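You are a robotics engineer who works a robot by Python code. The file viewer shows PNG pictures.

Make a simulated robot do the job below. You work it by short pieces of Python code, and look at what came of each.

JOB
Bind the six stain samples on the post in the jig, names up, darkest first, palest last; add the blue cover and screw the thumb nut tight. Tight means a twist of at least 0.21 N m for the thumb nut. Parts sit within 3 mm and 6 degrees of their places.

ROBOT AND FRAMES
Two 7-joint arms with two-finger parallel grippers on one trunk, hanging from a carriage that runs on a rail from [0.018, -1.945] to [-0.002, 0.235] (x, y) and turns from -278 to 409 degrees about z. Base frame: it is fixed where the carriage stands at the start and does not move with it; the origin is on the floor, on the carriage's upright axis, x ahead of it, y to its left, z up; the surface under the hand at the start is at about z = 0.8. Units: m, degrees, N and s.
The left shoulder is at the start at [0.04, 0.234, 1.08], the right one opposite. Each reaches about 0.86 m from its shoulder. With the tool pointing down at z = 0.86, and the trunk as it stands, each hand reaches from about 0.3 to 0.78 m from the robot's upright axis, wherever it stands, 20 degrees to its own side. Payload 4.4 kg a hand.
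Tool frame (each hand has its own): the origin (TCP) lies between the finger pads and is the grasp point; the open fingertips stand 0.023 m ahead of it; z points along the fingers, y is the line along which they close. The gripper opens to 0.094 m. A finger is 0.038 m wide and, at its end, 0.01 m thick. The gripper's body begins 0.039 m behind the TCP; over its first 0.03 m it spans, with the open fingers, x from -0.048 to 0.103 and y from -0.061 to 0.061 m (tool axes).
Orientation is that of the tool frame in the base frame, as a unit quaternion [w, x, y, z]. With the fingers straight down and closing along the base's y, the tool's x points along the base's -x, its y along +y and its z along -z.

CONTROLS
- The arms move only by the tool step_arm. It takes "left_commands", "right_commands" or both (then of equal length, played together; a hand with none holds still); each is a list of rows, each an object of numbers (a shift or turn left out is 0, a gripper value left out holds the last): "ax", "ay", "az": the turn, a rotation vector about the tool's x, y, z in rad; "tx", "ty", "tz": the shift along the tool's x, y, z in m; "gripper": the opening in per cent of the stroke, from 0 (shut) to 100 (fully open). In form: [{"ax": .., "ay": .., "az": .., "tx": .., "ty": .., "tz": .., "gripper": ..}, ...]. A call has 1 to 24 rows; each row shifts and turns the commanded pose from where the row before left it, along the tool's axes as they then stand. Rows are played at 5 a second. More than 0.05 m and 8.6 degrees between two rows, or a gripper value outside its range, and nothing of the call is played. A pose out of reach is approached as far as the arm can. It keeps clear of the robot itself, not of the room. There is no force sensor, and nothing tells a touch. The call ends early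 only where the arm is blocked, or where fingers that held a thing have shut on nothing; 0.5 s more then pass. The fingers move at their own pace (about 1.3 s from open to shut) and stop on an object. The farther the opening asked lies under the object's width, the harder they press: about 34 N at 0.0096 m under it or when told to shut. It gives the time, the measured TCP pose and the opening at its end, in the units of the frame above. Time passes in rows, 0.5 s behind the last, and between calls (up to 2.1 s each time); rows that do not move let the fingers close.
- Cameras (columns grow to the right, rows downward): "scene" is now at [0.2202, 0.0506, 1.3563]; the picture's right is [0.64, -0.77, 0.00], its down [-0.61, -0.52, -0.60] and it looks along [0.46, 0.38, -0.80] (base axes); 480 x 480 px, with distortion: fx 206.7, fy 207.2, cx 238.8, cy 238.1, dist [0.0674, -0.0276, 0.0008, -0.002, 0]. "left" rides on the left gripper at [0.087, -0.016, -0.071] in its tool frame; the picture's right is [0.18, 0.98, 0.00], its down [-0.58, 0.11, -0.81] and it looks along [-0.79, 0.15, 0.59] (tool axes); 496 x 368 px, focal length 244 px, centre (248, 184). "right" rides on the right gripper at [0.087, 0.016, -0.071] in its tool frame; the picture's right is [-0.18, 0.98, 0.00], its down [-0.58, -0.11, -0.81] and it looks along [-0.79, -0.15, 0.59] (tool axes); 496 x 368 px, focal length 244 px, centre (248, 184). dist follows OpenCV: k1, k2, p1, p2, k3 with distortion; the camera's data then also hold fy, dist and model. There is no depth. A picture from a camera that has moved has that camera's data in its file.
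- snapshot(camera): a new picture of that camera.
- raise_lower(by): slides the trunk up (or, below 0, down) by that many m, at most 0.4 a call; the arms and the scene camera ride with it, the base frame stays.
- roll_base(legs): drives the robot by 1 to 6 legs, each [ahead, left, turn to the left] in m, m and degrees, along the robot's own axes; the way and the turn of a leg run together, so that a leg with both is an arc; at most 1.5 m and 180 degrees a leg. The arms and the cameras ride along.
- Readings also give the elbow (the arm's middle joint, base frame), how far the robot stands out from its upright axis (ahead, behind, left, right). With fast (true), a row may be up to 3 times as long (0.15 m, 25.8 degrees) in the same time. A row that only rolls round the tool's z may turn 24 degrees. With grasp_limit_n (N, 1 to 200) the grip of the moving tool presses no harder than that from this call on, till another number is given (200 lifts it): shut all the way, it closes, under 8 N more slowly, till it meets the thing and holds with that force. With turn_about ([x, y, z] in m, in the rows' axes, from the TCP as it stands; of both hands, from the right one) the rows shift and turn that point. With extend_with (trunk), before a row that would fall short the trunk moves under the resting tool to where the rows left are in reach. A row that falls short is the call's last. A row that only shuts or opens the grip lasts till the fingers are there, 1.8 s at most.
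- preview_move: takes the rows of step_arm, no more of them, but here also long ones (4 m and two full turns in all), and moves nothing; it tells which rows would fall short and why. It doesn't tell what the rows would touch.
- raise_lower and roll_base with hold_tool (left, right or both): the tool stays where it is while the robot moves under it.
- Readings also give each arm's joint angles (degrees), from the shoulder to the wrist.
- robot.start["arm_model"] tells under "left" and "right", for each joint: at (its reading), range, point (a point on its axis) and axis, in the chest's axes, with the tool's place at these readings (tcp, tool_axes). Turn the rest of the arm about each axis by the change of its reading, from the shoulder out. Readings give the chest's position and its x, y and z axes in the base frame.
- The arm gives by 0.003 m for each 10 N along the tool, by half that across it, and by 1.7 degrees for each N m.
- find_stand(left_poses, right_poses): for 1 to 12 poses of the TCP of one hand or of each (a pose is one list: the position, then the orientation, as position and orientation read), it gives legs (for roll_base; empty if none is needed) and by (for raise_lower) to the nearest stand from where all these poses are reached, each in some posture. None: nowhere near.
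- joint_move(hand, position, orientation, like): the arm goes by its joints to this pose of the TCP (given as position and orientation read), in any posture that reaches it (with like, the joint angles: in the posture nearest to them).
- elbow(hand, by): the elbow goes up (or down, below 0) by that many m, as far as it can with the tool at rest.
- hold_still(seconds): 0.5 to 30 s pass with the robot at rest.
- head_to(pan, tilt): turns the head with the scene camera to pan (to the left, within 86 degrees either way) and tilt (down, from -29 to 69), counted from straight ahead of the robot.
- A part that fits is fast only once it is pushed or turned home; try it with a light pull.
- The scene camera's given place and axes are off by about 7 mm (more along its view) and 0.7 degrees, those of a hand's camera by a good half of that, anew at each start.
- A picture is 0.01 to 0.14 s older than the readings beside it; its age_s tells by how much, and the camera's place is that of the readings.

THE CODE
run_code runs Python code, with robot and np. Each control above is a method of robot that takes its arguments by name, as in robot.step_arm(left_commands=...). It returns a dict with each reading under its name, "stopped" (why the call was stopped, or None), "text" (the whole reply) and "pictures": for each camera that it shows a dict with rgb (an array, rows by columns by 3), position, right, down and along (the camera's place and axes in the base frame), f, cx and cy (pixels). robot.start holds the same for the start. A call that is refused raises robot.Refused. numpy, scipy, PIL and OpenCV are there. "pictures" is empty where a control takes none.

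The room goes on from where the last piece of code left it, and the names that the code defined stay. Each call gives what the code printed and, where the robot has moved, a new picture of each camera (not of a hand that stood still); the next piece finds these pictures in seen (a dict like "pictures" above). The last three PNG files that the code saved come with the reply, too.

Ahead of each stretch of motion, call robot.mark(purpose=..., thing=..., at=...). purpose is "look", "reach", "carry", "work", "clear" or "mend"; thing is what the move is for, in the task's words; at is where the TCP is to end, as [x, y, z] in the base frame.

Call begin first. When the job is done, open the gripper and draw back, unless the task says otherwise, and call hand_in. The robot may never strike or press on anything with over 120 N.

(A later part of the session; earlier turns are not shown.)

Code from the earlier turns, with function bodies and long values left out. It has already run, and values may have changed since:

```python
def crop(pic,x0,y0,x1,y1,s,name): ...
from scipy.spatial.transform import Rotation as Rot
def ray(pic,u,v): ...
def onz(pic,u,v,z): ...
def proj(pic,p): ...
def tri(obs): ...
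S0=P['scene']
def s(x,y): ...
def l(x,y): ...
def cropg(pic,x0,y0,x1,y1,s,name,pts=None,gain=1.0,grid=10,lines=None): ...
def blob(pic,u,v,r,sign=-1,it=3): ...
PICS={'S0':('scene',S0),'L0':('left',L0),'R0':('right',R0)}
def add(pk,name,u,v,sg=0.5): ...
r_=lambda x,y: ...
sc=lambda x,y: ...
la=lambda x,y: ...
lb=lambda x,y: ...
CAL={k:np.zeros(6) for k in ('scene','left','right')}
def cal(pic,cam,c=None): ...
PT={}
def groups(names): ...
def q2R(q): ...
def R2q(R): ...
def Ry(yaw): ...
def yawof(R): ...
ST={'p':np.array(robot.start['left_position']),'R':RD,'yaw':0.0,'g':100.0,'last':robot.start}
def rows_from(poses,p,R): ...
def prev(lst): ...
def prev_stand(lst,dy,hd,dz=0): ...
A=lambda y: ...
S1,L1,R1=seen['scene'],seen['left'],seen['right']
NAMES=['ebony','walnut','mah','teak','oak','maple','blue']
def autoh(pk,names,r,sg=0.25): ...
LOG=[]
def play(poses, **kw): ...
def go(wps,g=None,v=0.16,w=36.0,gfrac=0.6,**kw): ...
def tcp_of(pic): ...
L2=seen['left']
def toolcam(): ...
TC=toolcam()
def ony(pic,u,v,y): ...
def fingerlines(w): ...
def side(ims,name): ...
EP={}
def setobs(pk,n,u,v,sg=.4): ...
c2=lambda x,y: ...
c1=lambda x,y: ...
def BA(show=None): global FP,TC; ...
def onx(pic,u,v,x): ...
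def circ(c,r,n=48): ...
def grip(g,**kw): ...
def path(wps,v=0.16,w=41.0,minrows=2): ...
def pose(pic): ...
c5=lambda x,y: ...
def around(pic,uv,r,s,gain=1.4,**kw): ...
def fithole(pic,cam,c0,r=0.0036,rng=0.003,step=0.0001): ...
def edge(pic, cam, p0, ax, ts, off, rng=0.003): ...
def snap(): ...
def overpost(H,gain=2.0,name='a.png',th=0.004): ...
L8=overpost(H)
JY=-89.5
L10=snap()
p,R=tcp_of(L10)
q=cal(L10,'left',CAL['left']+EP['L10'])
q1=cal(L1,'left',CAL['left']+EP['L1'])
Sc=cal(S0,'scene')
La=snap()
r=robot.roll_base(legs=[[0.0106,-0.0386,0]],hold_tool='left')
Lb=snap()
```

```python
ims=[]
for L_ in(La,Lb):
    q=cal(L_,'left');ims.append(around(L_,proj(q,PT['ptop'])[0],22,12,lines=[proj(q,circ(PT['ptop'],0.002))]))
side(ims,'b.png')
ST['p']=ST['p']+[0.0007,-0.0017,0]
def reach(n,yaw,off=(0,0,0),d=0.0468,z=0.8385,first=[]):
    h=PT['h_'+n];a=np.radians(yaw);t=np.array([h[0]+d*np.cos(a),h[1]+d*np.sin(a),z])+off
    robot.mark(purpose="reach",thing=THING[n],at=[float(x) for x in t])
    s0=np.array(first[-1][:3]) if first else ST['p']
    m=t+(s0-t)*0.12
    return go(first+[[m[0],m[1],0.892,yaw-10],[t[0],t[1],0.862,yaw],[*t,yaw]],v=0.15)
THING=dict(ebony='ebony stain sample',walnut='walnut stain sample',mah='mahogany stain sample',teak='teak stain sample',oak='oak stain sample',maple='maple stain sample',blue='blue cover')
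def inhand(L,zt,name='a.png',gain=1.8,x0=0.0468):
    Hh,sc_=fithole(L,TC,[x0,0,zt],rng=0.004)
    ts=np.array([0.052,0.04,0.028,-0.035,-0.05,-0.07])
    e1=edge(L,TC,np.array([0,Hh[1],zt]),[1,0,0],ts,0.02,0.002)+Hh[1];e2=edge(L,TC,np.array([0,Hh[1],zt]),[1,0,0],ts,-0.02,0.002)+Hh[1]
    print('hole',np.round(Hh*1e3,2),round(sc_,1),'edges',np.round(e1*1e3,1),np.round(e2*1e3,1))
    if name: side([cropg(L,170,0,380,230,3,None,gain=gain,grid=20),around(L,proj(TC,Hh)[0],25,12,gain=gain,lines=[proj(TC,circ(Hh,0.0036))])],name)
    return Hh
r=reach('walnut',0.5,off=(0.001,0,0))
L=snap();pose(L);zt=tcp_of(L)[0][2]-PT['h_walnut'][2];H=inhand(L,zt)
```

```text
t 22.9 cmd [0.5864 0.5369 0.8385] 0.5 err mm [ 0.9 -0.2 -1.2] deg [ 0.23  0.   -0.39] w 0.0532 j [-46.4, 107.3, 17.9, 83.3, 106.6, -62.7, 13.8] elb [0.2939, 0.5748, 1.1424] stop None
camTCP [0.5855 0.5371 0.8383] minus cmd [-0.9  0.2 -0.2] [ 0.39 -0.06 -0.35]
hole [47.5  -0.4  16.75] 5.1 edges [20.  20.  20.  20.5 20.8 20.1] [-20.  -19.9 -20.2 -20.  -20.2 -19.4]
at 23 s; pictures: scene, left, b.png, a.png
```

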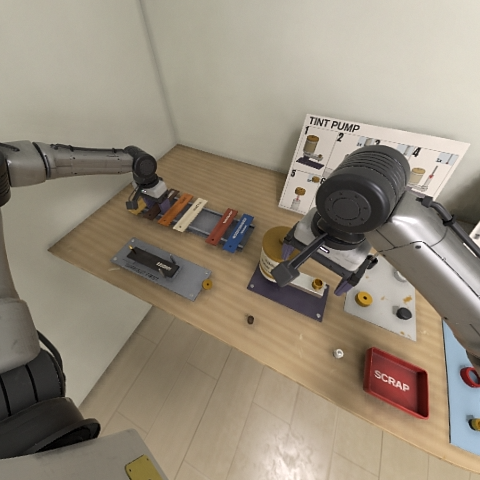

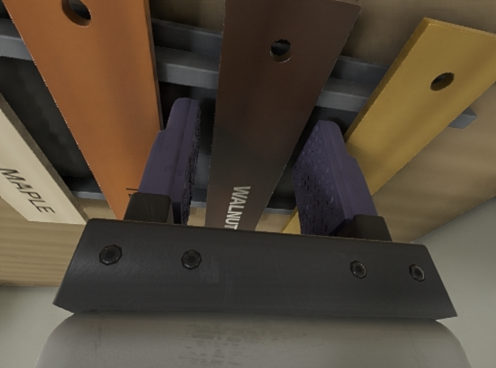

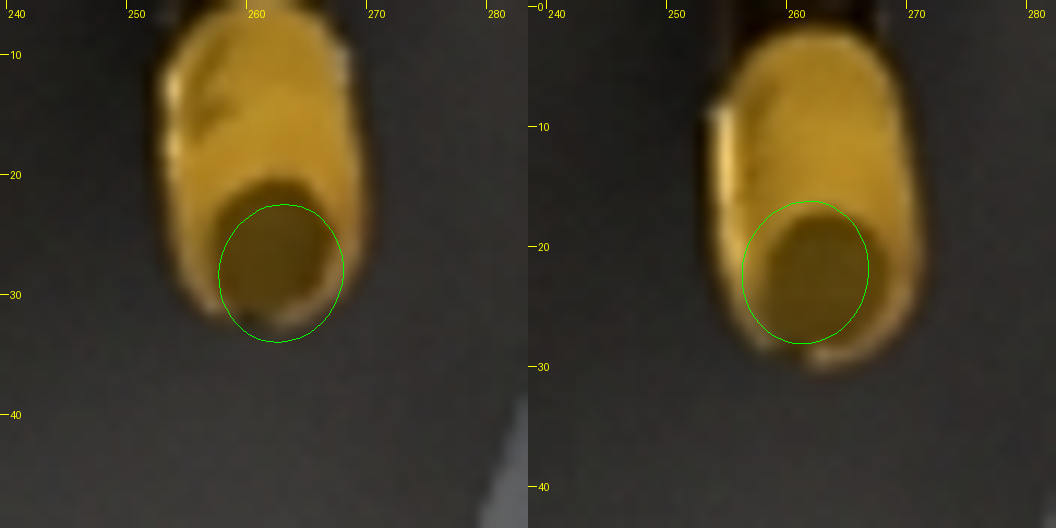

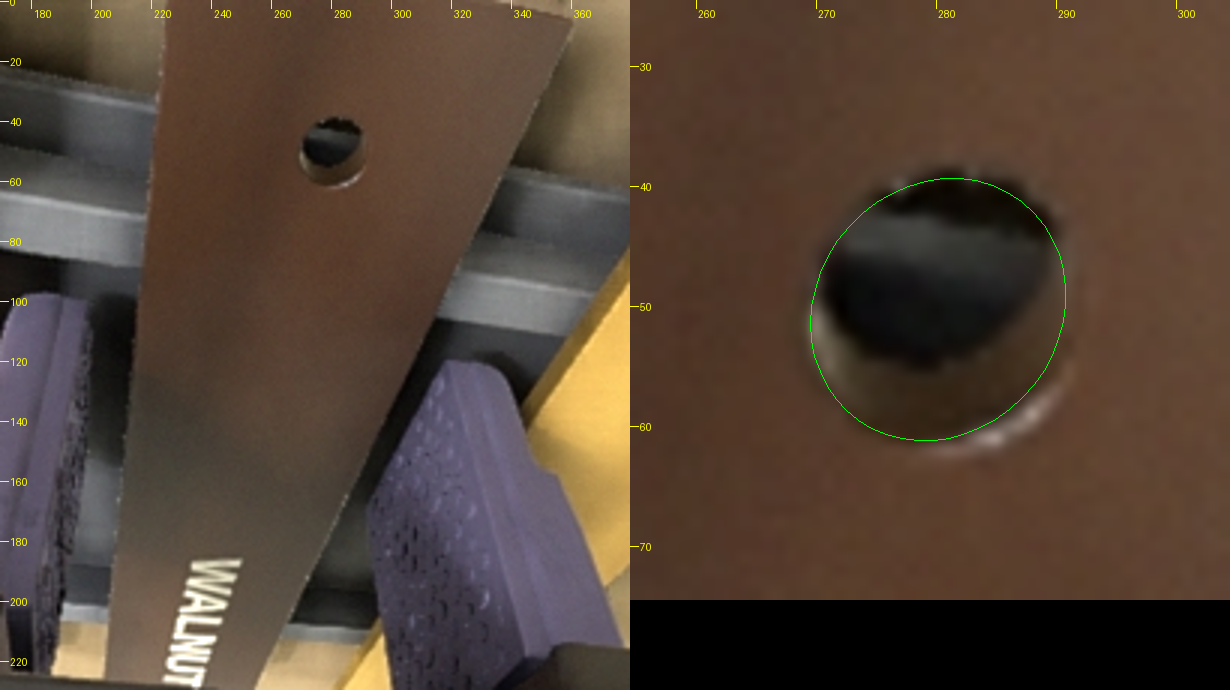

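```python
r=grip(0,grasp_limit_n=20)
assert 0.034<r['left_grip_width']<0.043
ST['R']=Rot.from_rotvec(np.radians([0.28,0,-0.2]))*ST['R'];ST['p']=ST['p']+[0,0.0003,-0.0003]
L=snap();H=inhand(L,zt,None)
PC=np.array([0.3962,0.4750]);JY=-89.5
def over(H):
    return (np.r_[PC,0]-Ry(JY).apply([H[0],H[1],0]))[:2]
def carry(n,H,th=0.004):
    xy=over(H);zh=0.8561+H[2]+th+0.0028;p=ST['p'];y0=ST['yaw']
    robot.mark(purpose="carry",thing=THING[n],at=[float(xy[0]),float(xy[1]),float(0.812+0.004*NAMES.index(n)+H[2]+th+0.002)])
    m=lambda f:p[:2]+(xy-p[:2])*f
    return go([[*m(0.01),0.862,y0-1],[*m(0.35),0.897,y0-30],[*m(0.96),0.895,JY+4],[*xy,0.885,JY],[*xy,zh,JY]],v=0.15)
r=carry('walnut',H)
L=overpost(H);H2=inhand(L,zt,None)
```

```text
t 24.1 cmd [0.5864 0.5369 0.8385] 0.5 err mm [-0.1 -0.7 -1.9] deg [ 0.34 -0.11 -0.5 ] w 0.039 j [-46.0, 107.1, 17.8, 83.6, 106.4, -62.8, 14.0] elb [0.2933, 0.5758, 1.1391] stop None
hole [46.9   0.   16.75] 4.8 edges [20.2 20.2 20.3 20.4 20.5 19.8] [-19.7 -20.  -19.7 -20.9 -19.7 -19.9]
t 27.8 cmd [0.3966 0.4281 0.8797] -89.5 err mm [-1.5 -2.3  1.4] deg [-0.16  0.16 -0.34] w 0.039 j [-39.9, 69.7, 44.0, 132.2, 80.2, -102.1, -47.3] elb [0.1377, 0.6204, 0.9799] stop None
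camTCP [0.395  0.4274 0.8802] minus cmd [-1.6 -0.7  0.5] [-0.07  0.19 -0.28]
post - hole in tool mm [0.55 1.17 7.23]
hole [46.8   0.3  16.75] 4.2 edges [20.  19.9 20.  19.8 20.  19.8] [-19.8 -19.8 -19.9 -19.8 -19.8 -20. ]
at 28 s; pictures: scene, left, a.png
```

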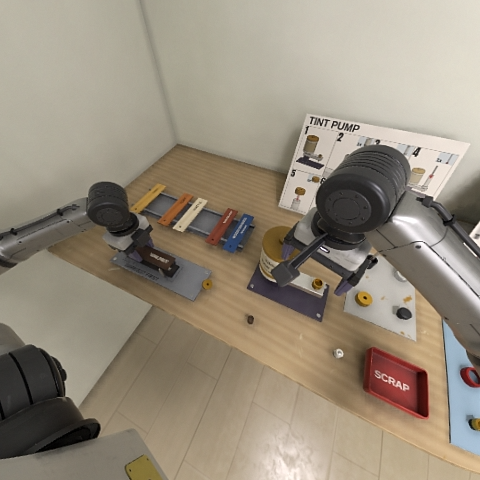

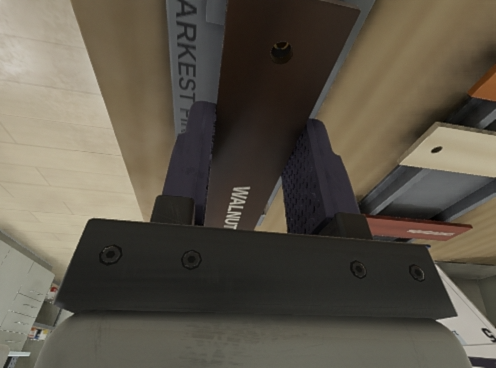

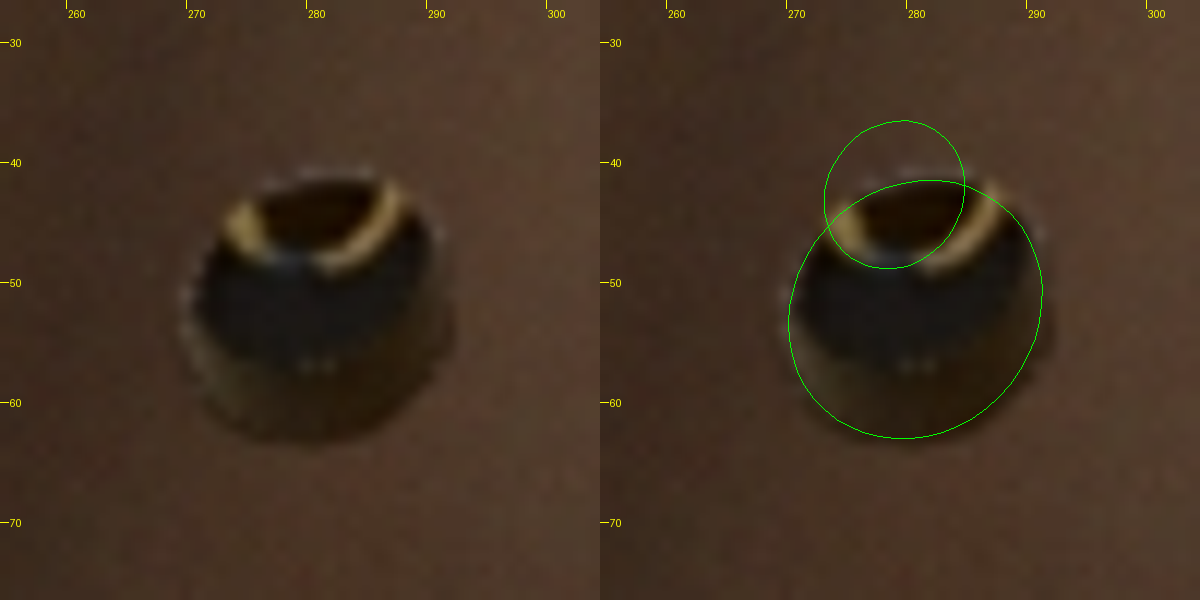

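```python
JY=-89.35;H=np.array([0.0468,0.0002,zt])
xy=ST['p'][:2]+[0.0006,0.0002]
r=go([[*xy,0.878,JY],[*xy,0.866,JY]],v=0.028)
L=overpost(H)
```

```text
t 29.1 cmd [0.3972 0.4283 0.866 ] -89.35 err mm [-1.2 -1.2  0.1] deg [-0.08  0.08 -0.16] w 0.039 j [-40.4, 69.3, 41.9, 131.9, 78.0, -100.1, -47.5] elb [0.1379, 0.6184, 0.9754] stop None
camTCP [0.3962 0.4271 0.8665] minus cmd [-1.  -1.2  0.5] [ 0.05  0.07 -0.12]
post - hole in tool mm [ 0.88 -0.07 -6.32]
at 29 s; pictures: scene, left, a.png
```

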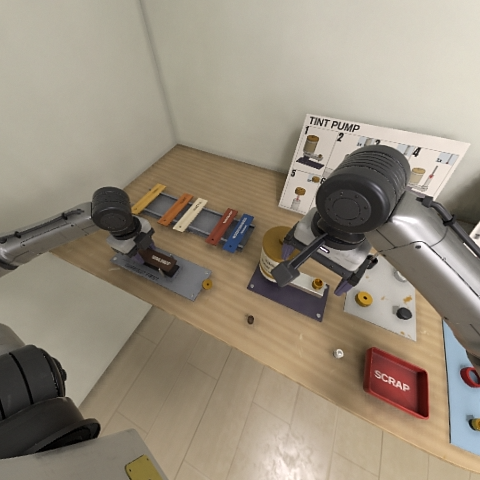

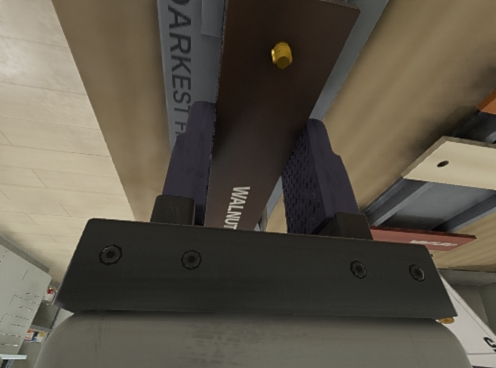

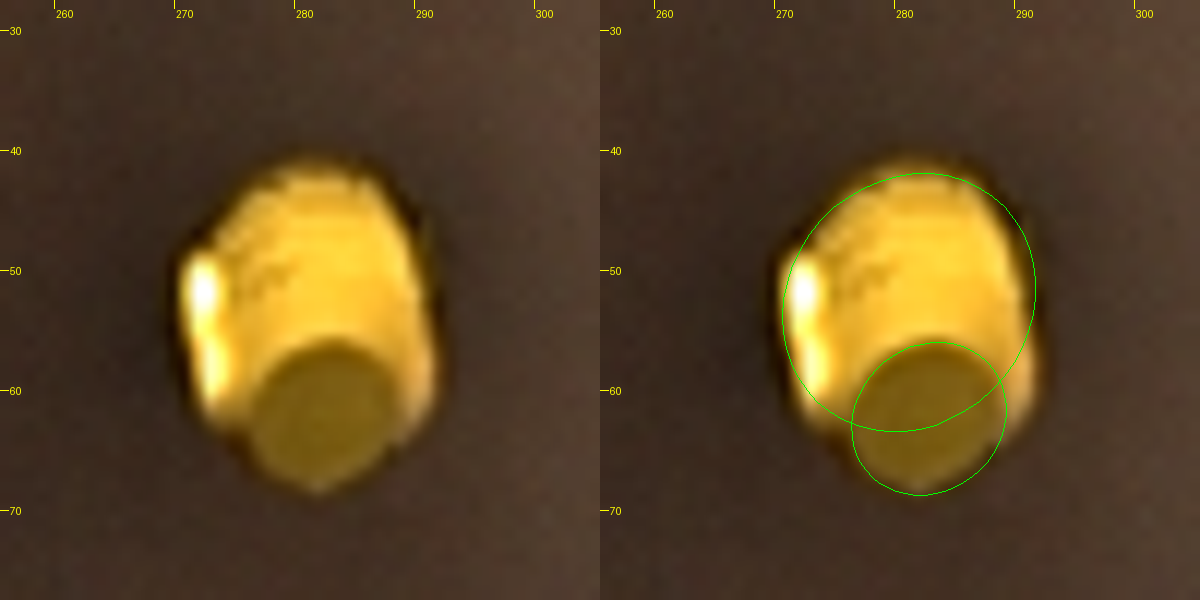

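```python
r=go([[xy[0],xy[1]-0.0002,0.8392,JY]],v=0.03)
L=snap();pose(L);cropg(L,150,0,400,240,4,'a.png',gain=2.0,grid=20,lines=[proj(TC,circ(H,0.0036))])
```

```text
t 30.8 cmd [0.3972 0.4281 0.8392] -89.35 err mm [-0.  -1.1  0.8] deg [-0.08  0.24 -0.16] w 0.039 j [-41.2, 68.9, 37.8, 131.0, 74.7, -96.4, -48.1] elb [0.1349, 0.6186, 0.9767] stop None
camTCP [0.3967 0.4277 0.8391] minus cmd [-0.5 -0.4 -0.1] [ 0.01  0.18 -0.23]
at 31 s; pictures: scene, left, a.png
```

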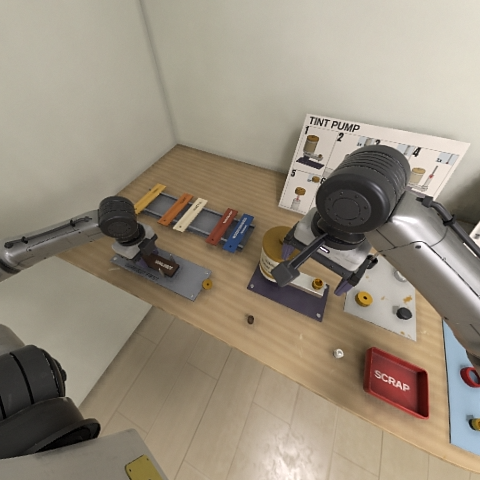

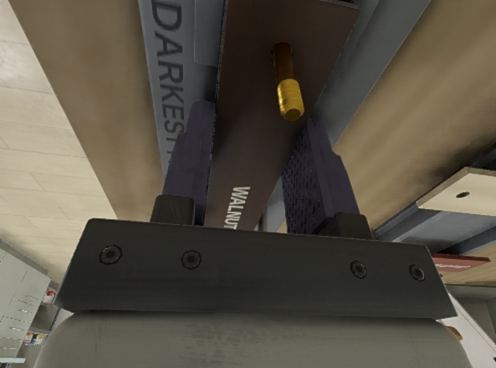

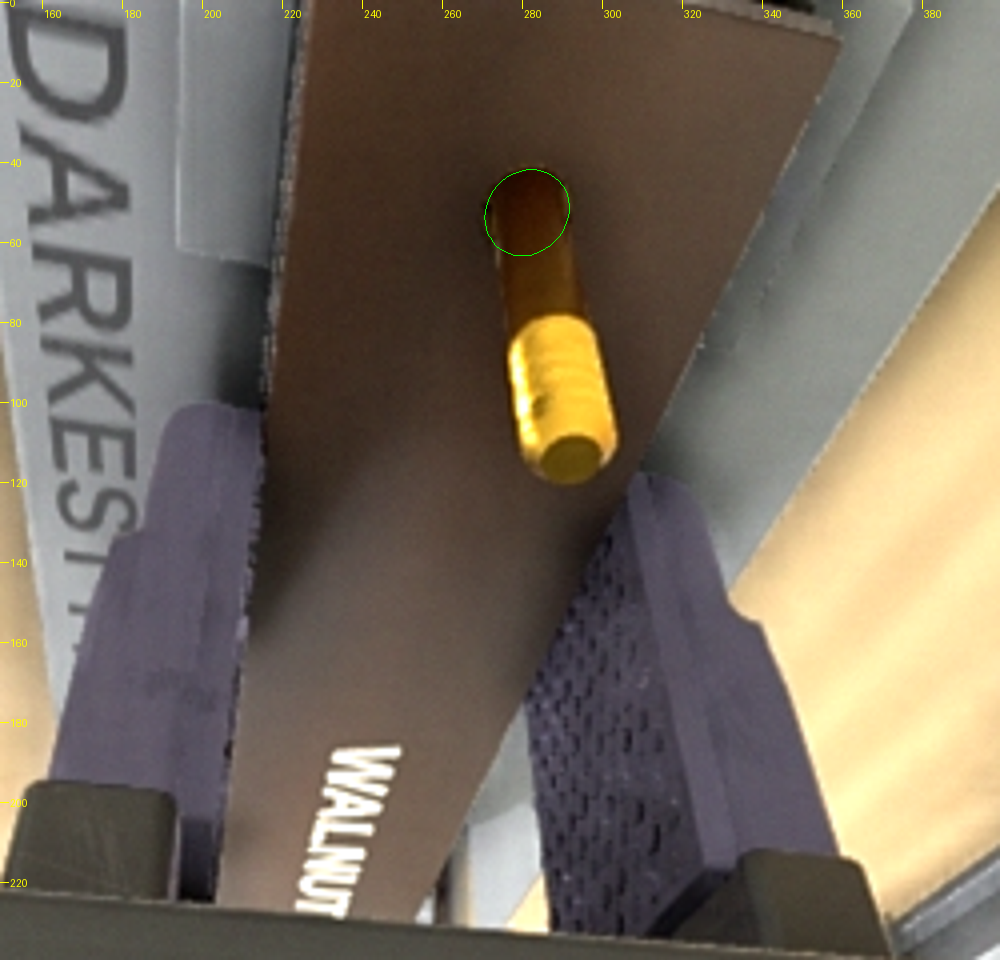

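```python
PC=xy+Ry(JY).apply([0.0468,0.0001,0])[:2];print(PC)
def release(n):
    robot.mark(purpose="clear",thing=THING[n],at=[float(ST['p'][0]),float(ST['p'][1]),0.89])
    grip(56);L=snap();cropg(L,150,0,400,240,3,'b.png',gain=1.6,grid=20)
    p=ST['p'];return L,[[p[0]+0.0005,p[1],p[2]+0.025,JY+0.3],[p[0]+0.02,p[1],0.895,JY+8]]
Lr,first=release('walnut')
r=reach('mah',0.7,off=(0.001,0,0.0002),first=first)
L=snap();pose(L);zt=tcp_of(L)[0][2]-PT['h_mah'][2];H=inhand(L,zt)
```

```text
[0.3968 0.4751]
t 31.8 cmd [0.3972 0.4281 0.8392] -89.35 err mm [ 0.2 -1.1  0.8] deg [-0.08  0.08 -0.16] w 0.053 j [-41.1, 68.9, 37.8, 131.0, 74.6, -96.4, -48.1] elb [0.1349, 0.6186, 0.9767] stop None
t 35.7 cmd [0.5889 0.2859 0.8387] 0.7 err mm [-0.3 -1.6  0.3] deg [-0.23 -0.    0.1 ] w 0.053 j [-58.9, 129.6, 30.6, 100.7, 106.2, -54.0, 50.4] elb [0.3904, 0.4715, 1.1874] stop None
camTCP [0.5885 0.2841 0.8391] minus cmd [-0.4 -1.8  0.4] [-0.16  0.09  0.15]
hole [48.5  0.7 17.5] 7.0 edges [20.3 20.2 20.2 19.9 20.1 19.5] [-19.1 -19.2 -19.2 -19.6 -19.6 -19.3]
at 36 s; pictures: scene, left, b.png, a.png
```

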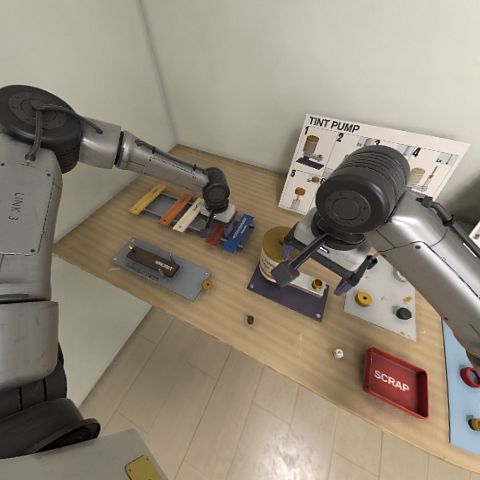

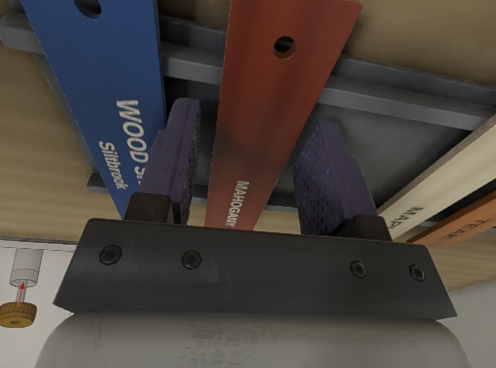

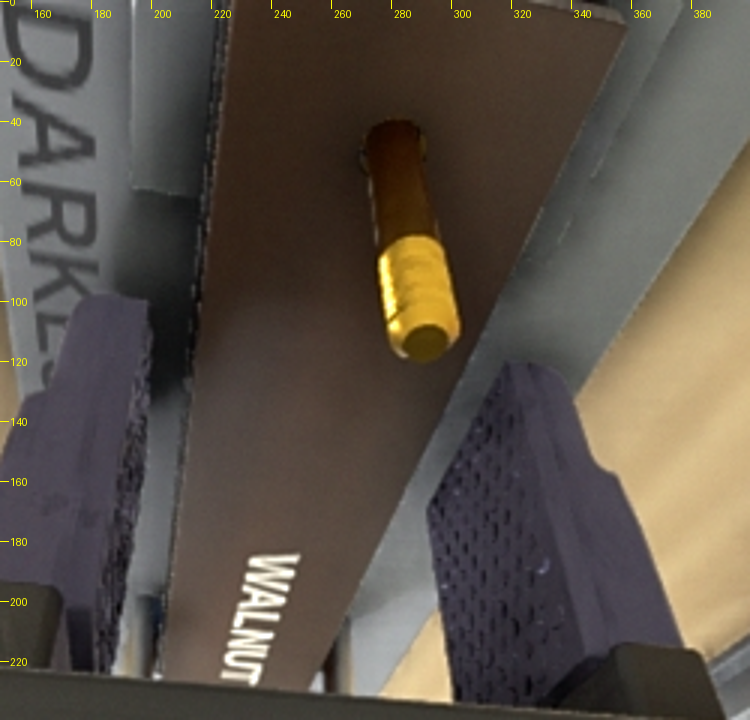

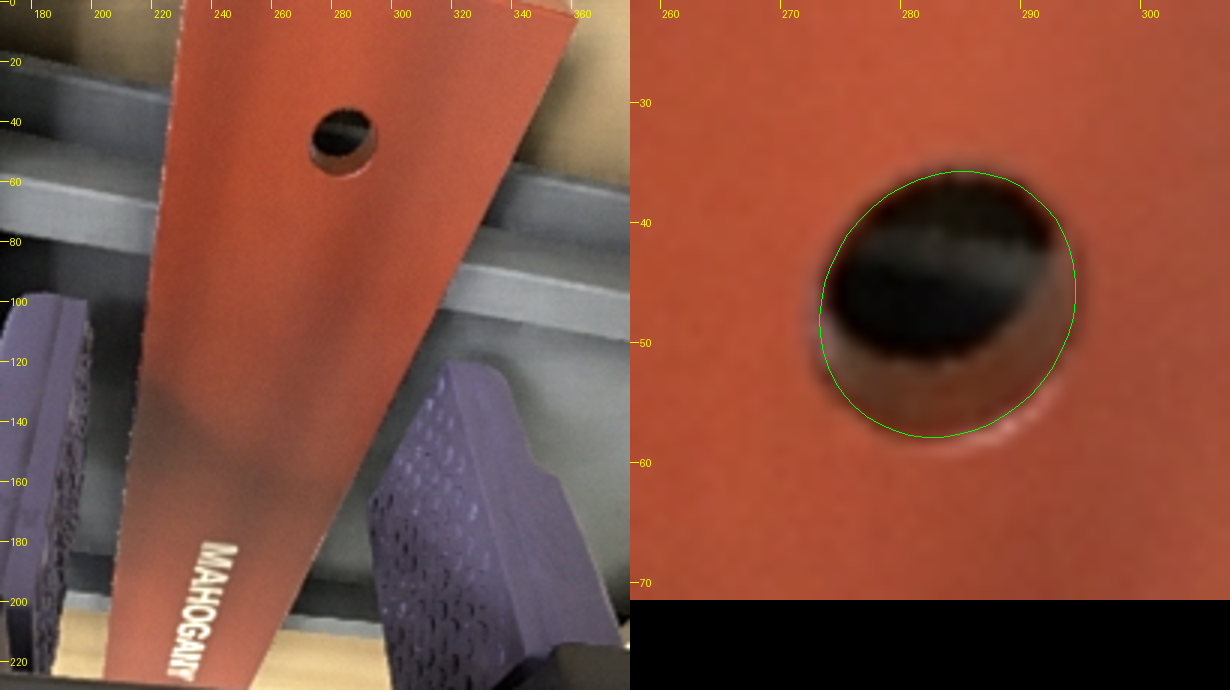

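```python
def measure(L,zt,name=None):
    ts=np.array([0.054,0.05,0.045,0.04,0.034,0.028])
    e1=edge(L,TC,np.array([0,0,zt]),[1,0,0],ts,0.02,0.002);e2=edge(L,TC,np.array([0,0,zt]),[1,0,0],ts,-0.02,0.002)
    w=np.median(e1-e2);z2=(zt-TC['position'][2])*0.0398/w+TC['position'][2]
    print('width',round(w*1e3,2),'z by width',round(z2*1e3,1))
    z=(zt+np.clip(z2,zt-0.002,zt+0.002))/2
    Hh=inhand(L,z,name);Hh[1]=(Hh[1]+0.0001)/2
    return Hh
r=grip(0,grasp_limit_n=20)
assert 0.034<r['left_grip_width']<0.043
H=measure(snap(),zt)
r=carry('mah',H)
H=measure(snap(),zt);L=overpost(H,gain=1.6)
```

```text
t 37.0 cmd [0.5889 0.2859 0.8387] 0.7 err mm [-0.5 -1.4  0.2] deg [-0.23 -0.   -0.01] w 0.0393 j [-58.9, 129.6, 30.7, 100.7, 106.2, -54.0, 50.4] elb [0.3904, 0.4715, 1.1874] stop None
width 39.55 z by width 18.0
hole [47.8  -0.2  17.77] 7.3 edges [19.5 19.6 19.5 19.7 19.7 19.3] [-20.1 -20.1 -20.1 -19.6 -19.8 -19.8]
t 40.7 cmd [0.3974 0.4273 0.8807] -89.35 err mm [ 0.3 -0.8 -1.5] deg [ 0.   -0.16  0.16] w 0.0389 j [-37.0, 68.8, 42.0, 132.3, 79.3, -103.4, -46.9] elb [0.1416, 0.6163, 0.9703] stop None
width 39.1 z by width 19.0
hole [47.4   0.   18.27] 5.6 edges [19.6 19.5 19.5 19.5 19.5 19.4] [-20.  -19.6 -19.7 -19.7 -19.8 -19.8]
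camTCP [0.397  0.4268 0.8792] minus cmd [-0.4 -0.5 -1.5] [ 0.09 -0.04  0.17]
post - hole in tool mm [ 0.52 -0.48  4.87]
at 41 s; pictures: scene, left, a.png
```

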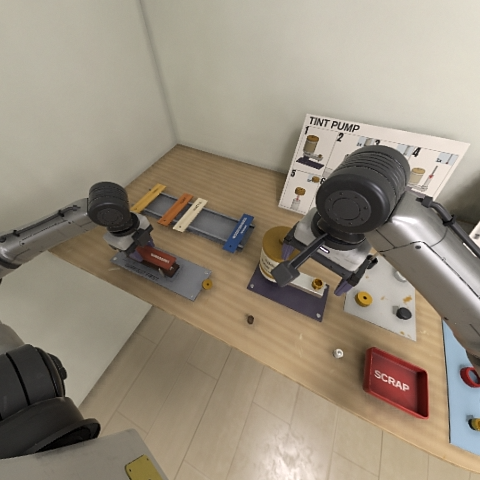

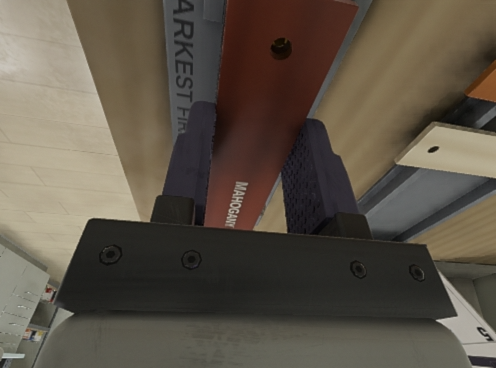

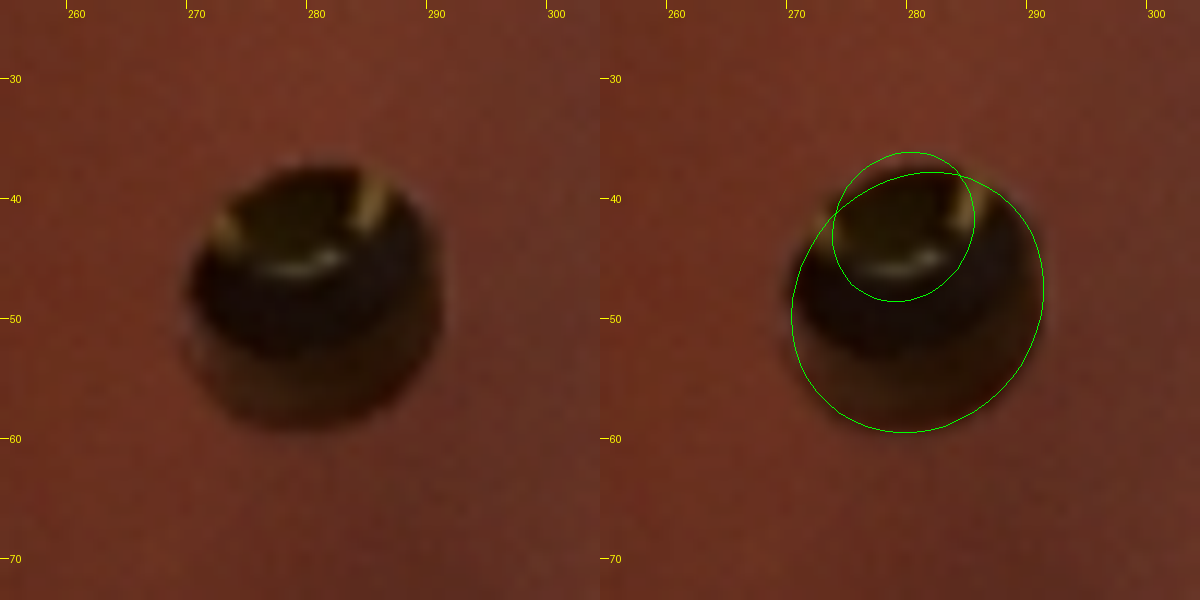

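```python
xy=ST['p'][:2]+[-0.0001,0.0004]
r=go([[*xy,0.8795,JY],[*xy,0.868,JY]],v=0.028)
L=overpost(H,gain=1.6)
```

```text
t 41.7 cmd [0.3973 0.4277 0.868 ] -89.35 err mm [-1.  -1.4 -0.2] deg [-0.08 -0.08 -0.16] w 0.0389 j [-37.4, 68.4, 40.4, 132.0, 77.9, -101.9, -47.6] elb [0.137, 0.6146, 0.971] stop None
camTCP [0.3956 0.4273 0.8689] minus cmd [-1.6 -0.4  0.9] [ 0.08  0.1  -0.14]
post - hole in tool mm [ 0.03  0.64 -5.37]
at 42 s; pictures: scene, left, a.png
```

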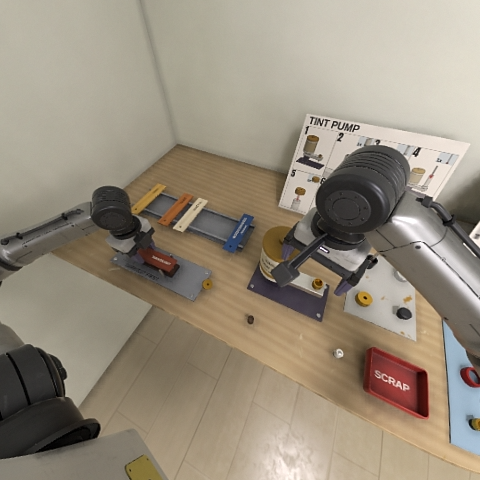

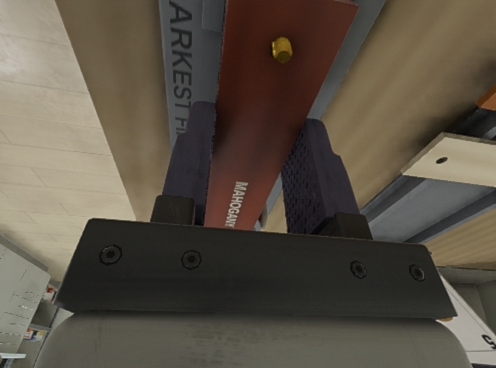

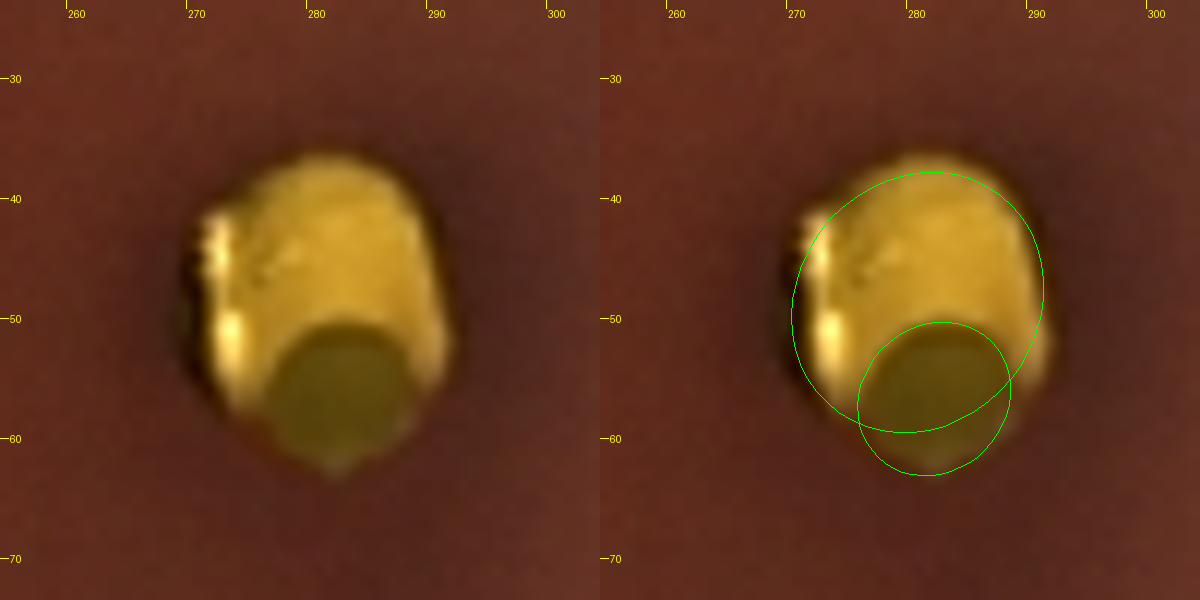

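```python
def seat(n,xy):
    z=0.812+0.004*NAMES.index(n)+0.0233
    r=go([[xy[0],xy[1],z,JY]],v=0.03)
    L=snap();pose(L);cropg(L,150,0,400,240,3,'c.png',gain=1.6,grid=20,lines=[proj(TC,circ(H,0.0036))])
    e=np.degrees((q2R(r['left_orientation'])*ST['R'].inv()).magnitude())
    assert e<1.0 and abs(r['left_position'][2]-z)<0.003
seat('mah',xy+[0.0002,-0.0002])
Lr,first=release('mah')
r=reach('teak',0.6,off=(0.0005,0.0003,-0.0001),first=first)
L=snap();pose(L);zt=tcp_of(L)[0][2]-PT['h_teak'][2];H=measure(L,zt,'a.png')
```

```text
t 43.2 cmd [0.3975 0.4275 0.8433] -89.35 err mm [ 0.1 -1.9  2.8] deg [ 0.    0.   -0.16] w 0.0389 j [-38.2, 67.7, 37.0, 131.2, 74.7, -98.9, -48.4] elb [0.132, 0.6158, 0.9645] stop None
camTCP [0.3969 0.4267 0.846 ] minus cmd [-0.5 -0.8  2.7] [ 0.03  0.07 -0.19]
t 44.0 cmd [0.3975 0.4275 0.8433] -89.35 err mm [-0.6 -0.8  0.1] deg [ 0.    0.   -0.16] w 0.0529 j [-38.3, 67.6, 36.8, 131.1, 74.5, -98.7, -48.4] elb [0.1349, 0.6164, 0.968] stop None
t 47.9 cmd [0.5864 0.4745 0.8384] 0.6 err mm [-0.1 -0.9  0.3] deg [ 0.12 -0.23 -0.14] w 0.0529 j [-51.4, 108.4, 26.1, 90.7, 102.1, -63.5, 25.3] elb [0.3072, 0.5686, 1.1405] stop None
camTCP [0.5864 0.4739 0.8372] minus cmd [-0.  -0.6 -1.2] [ 0.07 -0.2   0.16]
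width 39.55 z by width 16.2
hole [47.4  -0.6  15.88] 8.9 edges [19.3 19.2 19.1 18.9 19.  18.3] [-20.4 -20.5 -20.6 -20.8 -20.9 -20.5]
at 48 s; pictures: scene, left, c.png, b.png, a.png
```

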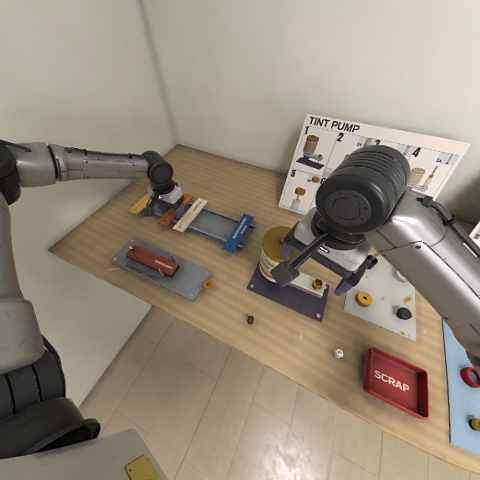

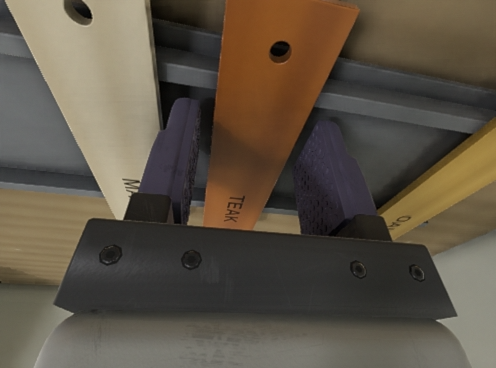

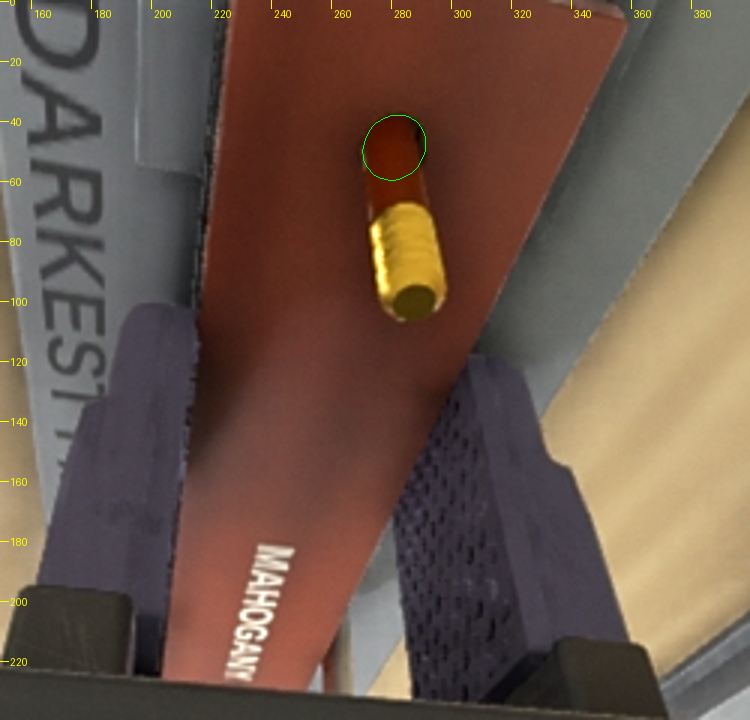

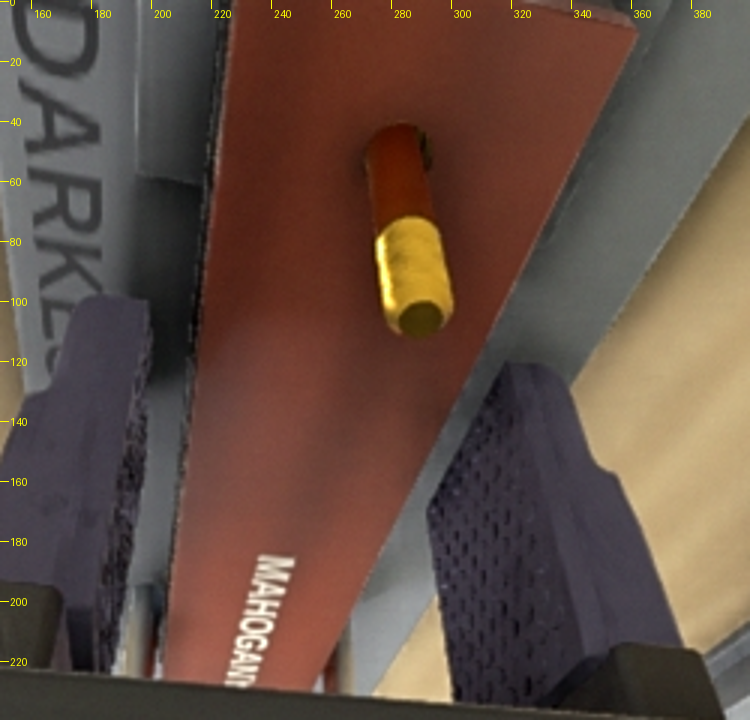

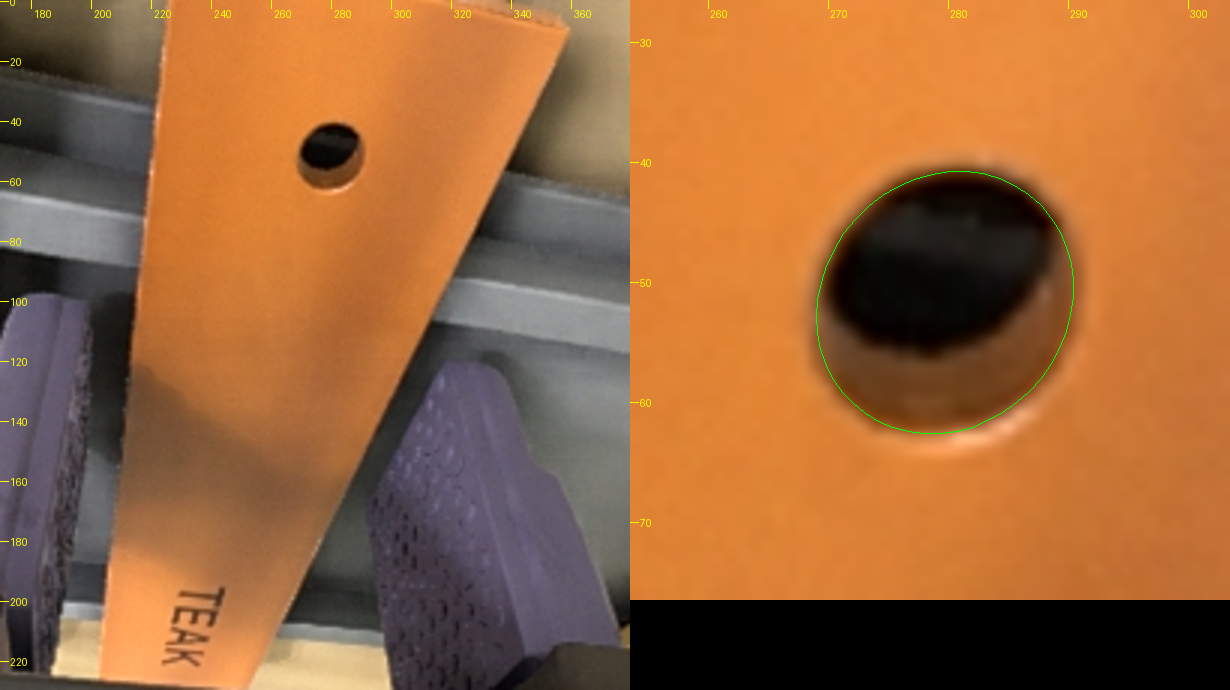

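```python
def seatz(n,H,th=0.005): return 0.8120+0.005*NAMES.index(n)+max(0.0230,H[2]+th+0.001)
def carry(n,H,th=0.005):
    xy=over(H);zh=0.8561+H[2]+th+0.0025;p=ST['p'];y0=ST['yaw']
    robot.mark(purpose="carry",thing=THING[n],at=[float(xy[0]),float(xy[1]),float(seatz(n,H,th))])
    m=lambda f:p[:2]+(xy-p[:2])*f
    return go([[*m(0.01),0.862,y0-1],[*m(0.35),0.897,y0-30],[*m(0.96),0.895,JY+4],[*xy,0.886,JY],[*xy,zh,JY]],v=0.15)
def seat(n,xy,th=0.005):
    z=seatz(n,H,th)
    r=go([[xy[0],xy[1],z,JY]],v=0.03)
    L=snap();pose(L);cropg(L,150,0,400,240,3,'c.png',gain=1.4,grid=20,lines=[proj(TC,circ(H,0.0036))])
    e=np.degrees((q2R(r['left_orientation'])*ST['R'].inv()).magnitude())
    assert e<1.0 and abs(r['left_position'][2]-z)<0.003
PC=np.array([0.3968,0.4751])
r=grip(0,grasp_limit_n=20)
assert 0.034<r['left_grip_width']<0.043
H=measure(snap(),zt)
r=carry('teak',H)
H=measure(snap(),zt);L=overpost(H,gain=1.6)
```

```text
t 49.0 cmd [0.5864 0.4745 0.8384] 0.6 err mm [-1.  -0.9 -0.3] deg [ 0.12 -0.23 -0.03] w 0.039 j [-51.3, 108.3, 26.0, 90.9, 102.0, -63.5, 25.5] elb [0.3044, 0.5701, 1.137] stop None
width 39.65 z by width 15.9
hole [46.5   0.   15.78] 8.7 edges [19.8 19.8 19.7 19.5 19.7 18.8] [-19.9 -19.9 -20.  -19.8 -19.7 -19.9]
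t 52.7 cmd [0.3973 0.4286 0.8794] -89.35 err mm [ 0.2 -1.2  0.4] deg [0.08 0.08 0.16] w 0.039 j [-39.1, 69.6, 43.4, 132.0, 79.9, -102.4, -46.9] elb [0.1401, 0.6202, 0.9786] stop None
width 39.5 z by width 16.3
hole [46.4   0.1  15.94] 6.9 edges [19.7 19.7 19.7 19.1 19.  18.8] [-19.9 -19.9 -20.8 -19.7 -19.7 -19.9]
camTCP [0.3971 0.4288 0.8809] minus cmd [-0.2  0.1  1.5] [0.07 0.07 0.24]
post - hole in tool mm [-0.38 -0.52  8.88]
at 53 s; pictures: scene, left, a.png
```

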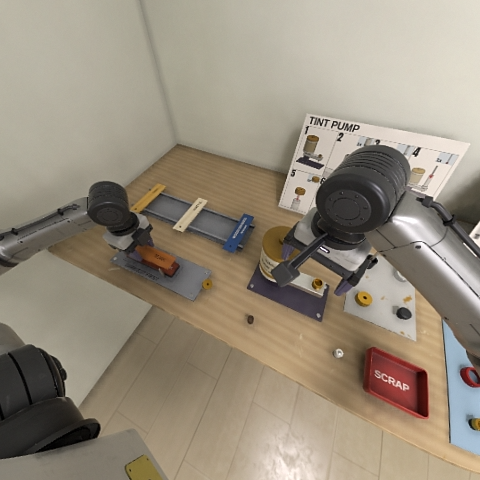

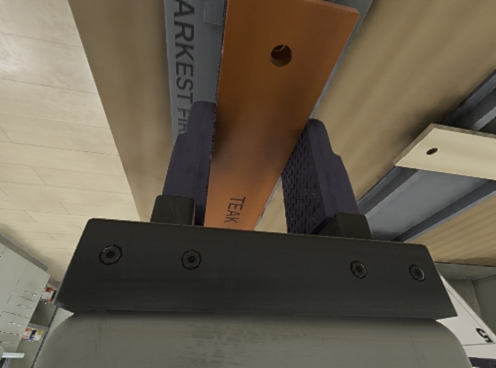

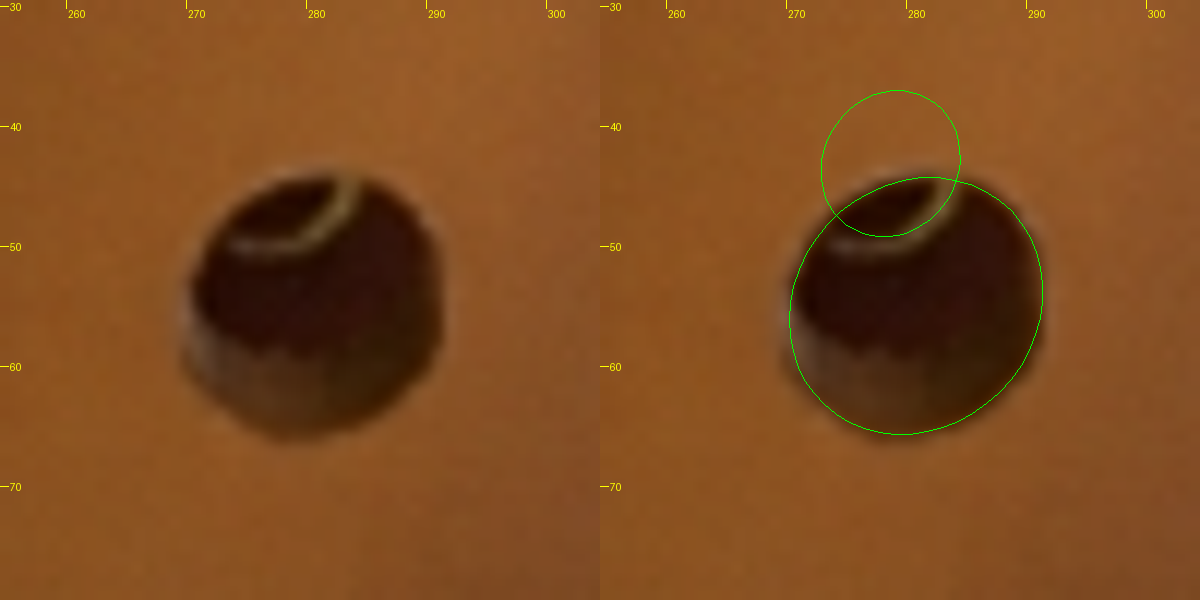

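```python
xy=ST['p'][:2]+[-0.0003,0.0]
r=go([[*xy,0.878,JY],[*xy,0.866,JY]],v=0.028)
L=overpost(H,gain=1.4)
```

```text
t 53.7 cmd [0.397  0.4286 0.866 ] -89.35 err mm [-0.3 -1.3  0.1] deg [-0.    0.16  0.16] w 0.039 j [-39.6, 69.1, 41.5, 131.7, 78.1, -100.6, -47.5] elb [0.1388, 0.6159, 0.9753] stop None
camTCP [0.3954 0.429  0.8665] minus cmd [-1.6  0.4  0.5] [0.08 0.2  0.05]
post - hole in tool mm [-0.63  0.97 -5.47]
at 54 s; pictures: scene, left, a.png
```

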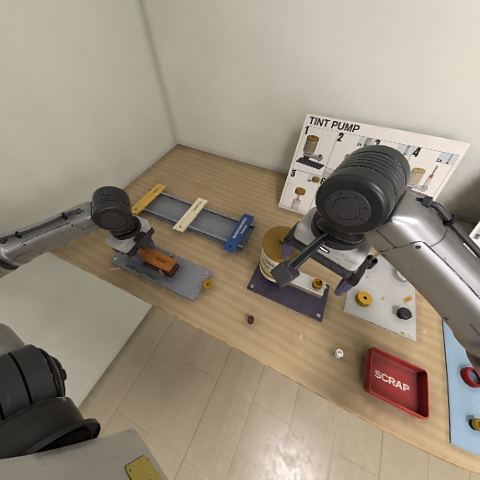

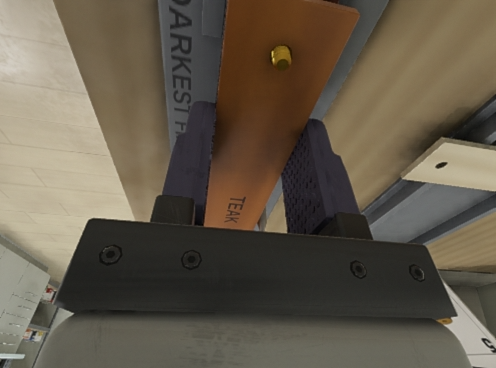

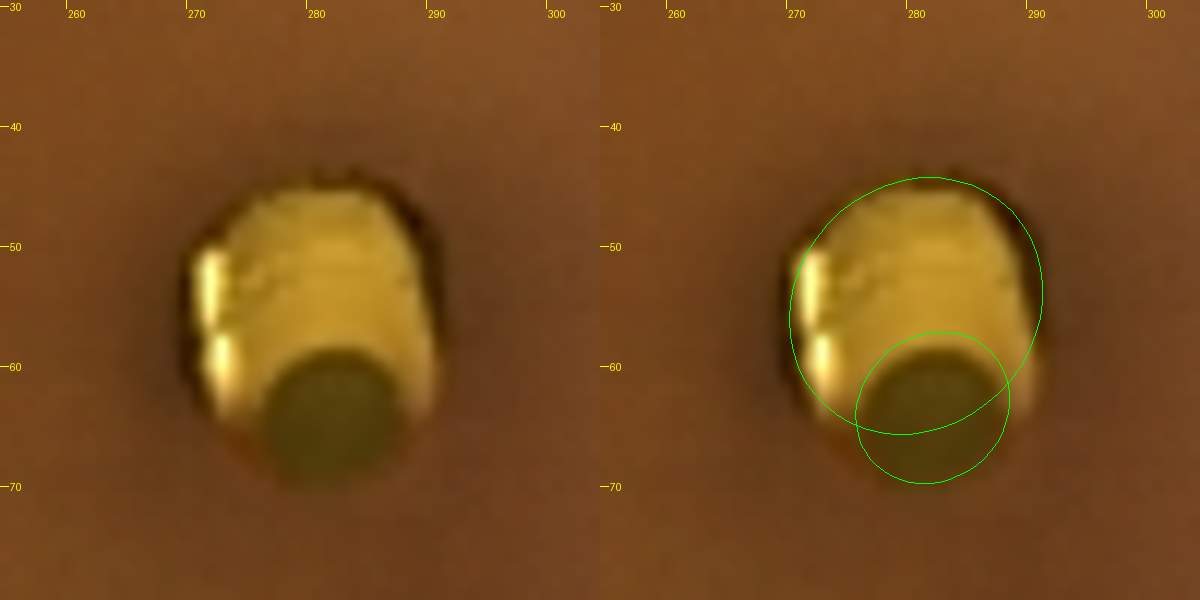

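```python
seat('teak',xy+[0.0,-0.0003])
Lr,first=release('teak')
tx=robot.preview_move(left_commands=rows_from([(np.array(w[:3]),Ry(w[3]),None) for w in first+[[0.565,0.58,0.892,-10],[0.5855,0.6,0.862,0.5],[0.5855,0.6,0.838,0.5]]],ST['p'],ST['R']))['text'];print(tx)
assert 'every row' in tx
r=reach('oak',0.6,off=(0.0006,0.0002,0.0001),first=first)
L=snap();pose(L);zt=tcp_of(L)[0][2]-PT['h_oak'][2];H=measure(L,zt,'a.png')
```

```text
t 54.9 cmd [0.397  0.4283 0.85  ] -89.35 err mm [-0.4 -0.6  0.7] deg [-0.    0.16  0.16] w 0.039 j [-40.2, 68.6, 39.1, 131.3, 75.8, -98.5, -47.7] elb [0.1343, 0.6189, 0.9724] stop None
camTCP [0.3947 0.4295 0.8487] minus cmd [-2.3  1.2 -1.3] [0.13 0.2  0.31]
t 55.7 cmd [0.397  0.4283 0.85  ] -89.35 err mm [-0.3 -1.   0.6] deg [-0.    0.16 -0.25] w 0.0532 j [-40.2, 68.6, 39.1, 131.4, 75.8, -98.4, -48.1] elb [0.1343, 0.6189, 0.9724] stop None
every row is in reach
t 59.5 cmd [0.5852 0.6002 0.8386] 0.6 err mm [-2.   0.4  0.7] deg [ 0.11  0.   -0.03] w 0.0532 j [-51.3, 101.6, 26.9, 74.1, 104.6, -68.4, 4.3] elb [0.2794, 0.5894, 1.1167] stop None
camTCP [0.5826 0.5998 0.8383] minus cmd [-2.6 -0.5 -0.3] [-0.07  0.03 -0.04]
width 39.6 z by width 17.2
hole [46.   -0.6  17.01] 10.0 edges [19.2 19.2 19.2 19.2 19.2 19. ] [-20.5 -20.6 -20.5 -20.7 -20.8 -20.8]
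at 60 s; pictures: scene, left, c.png, b.png, a.png
```

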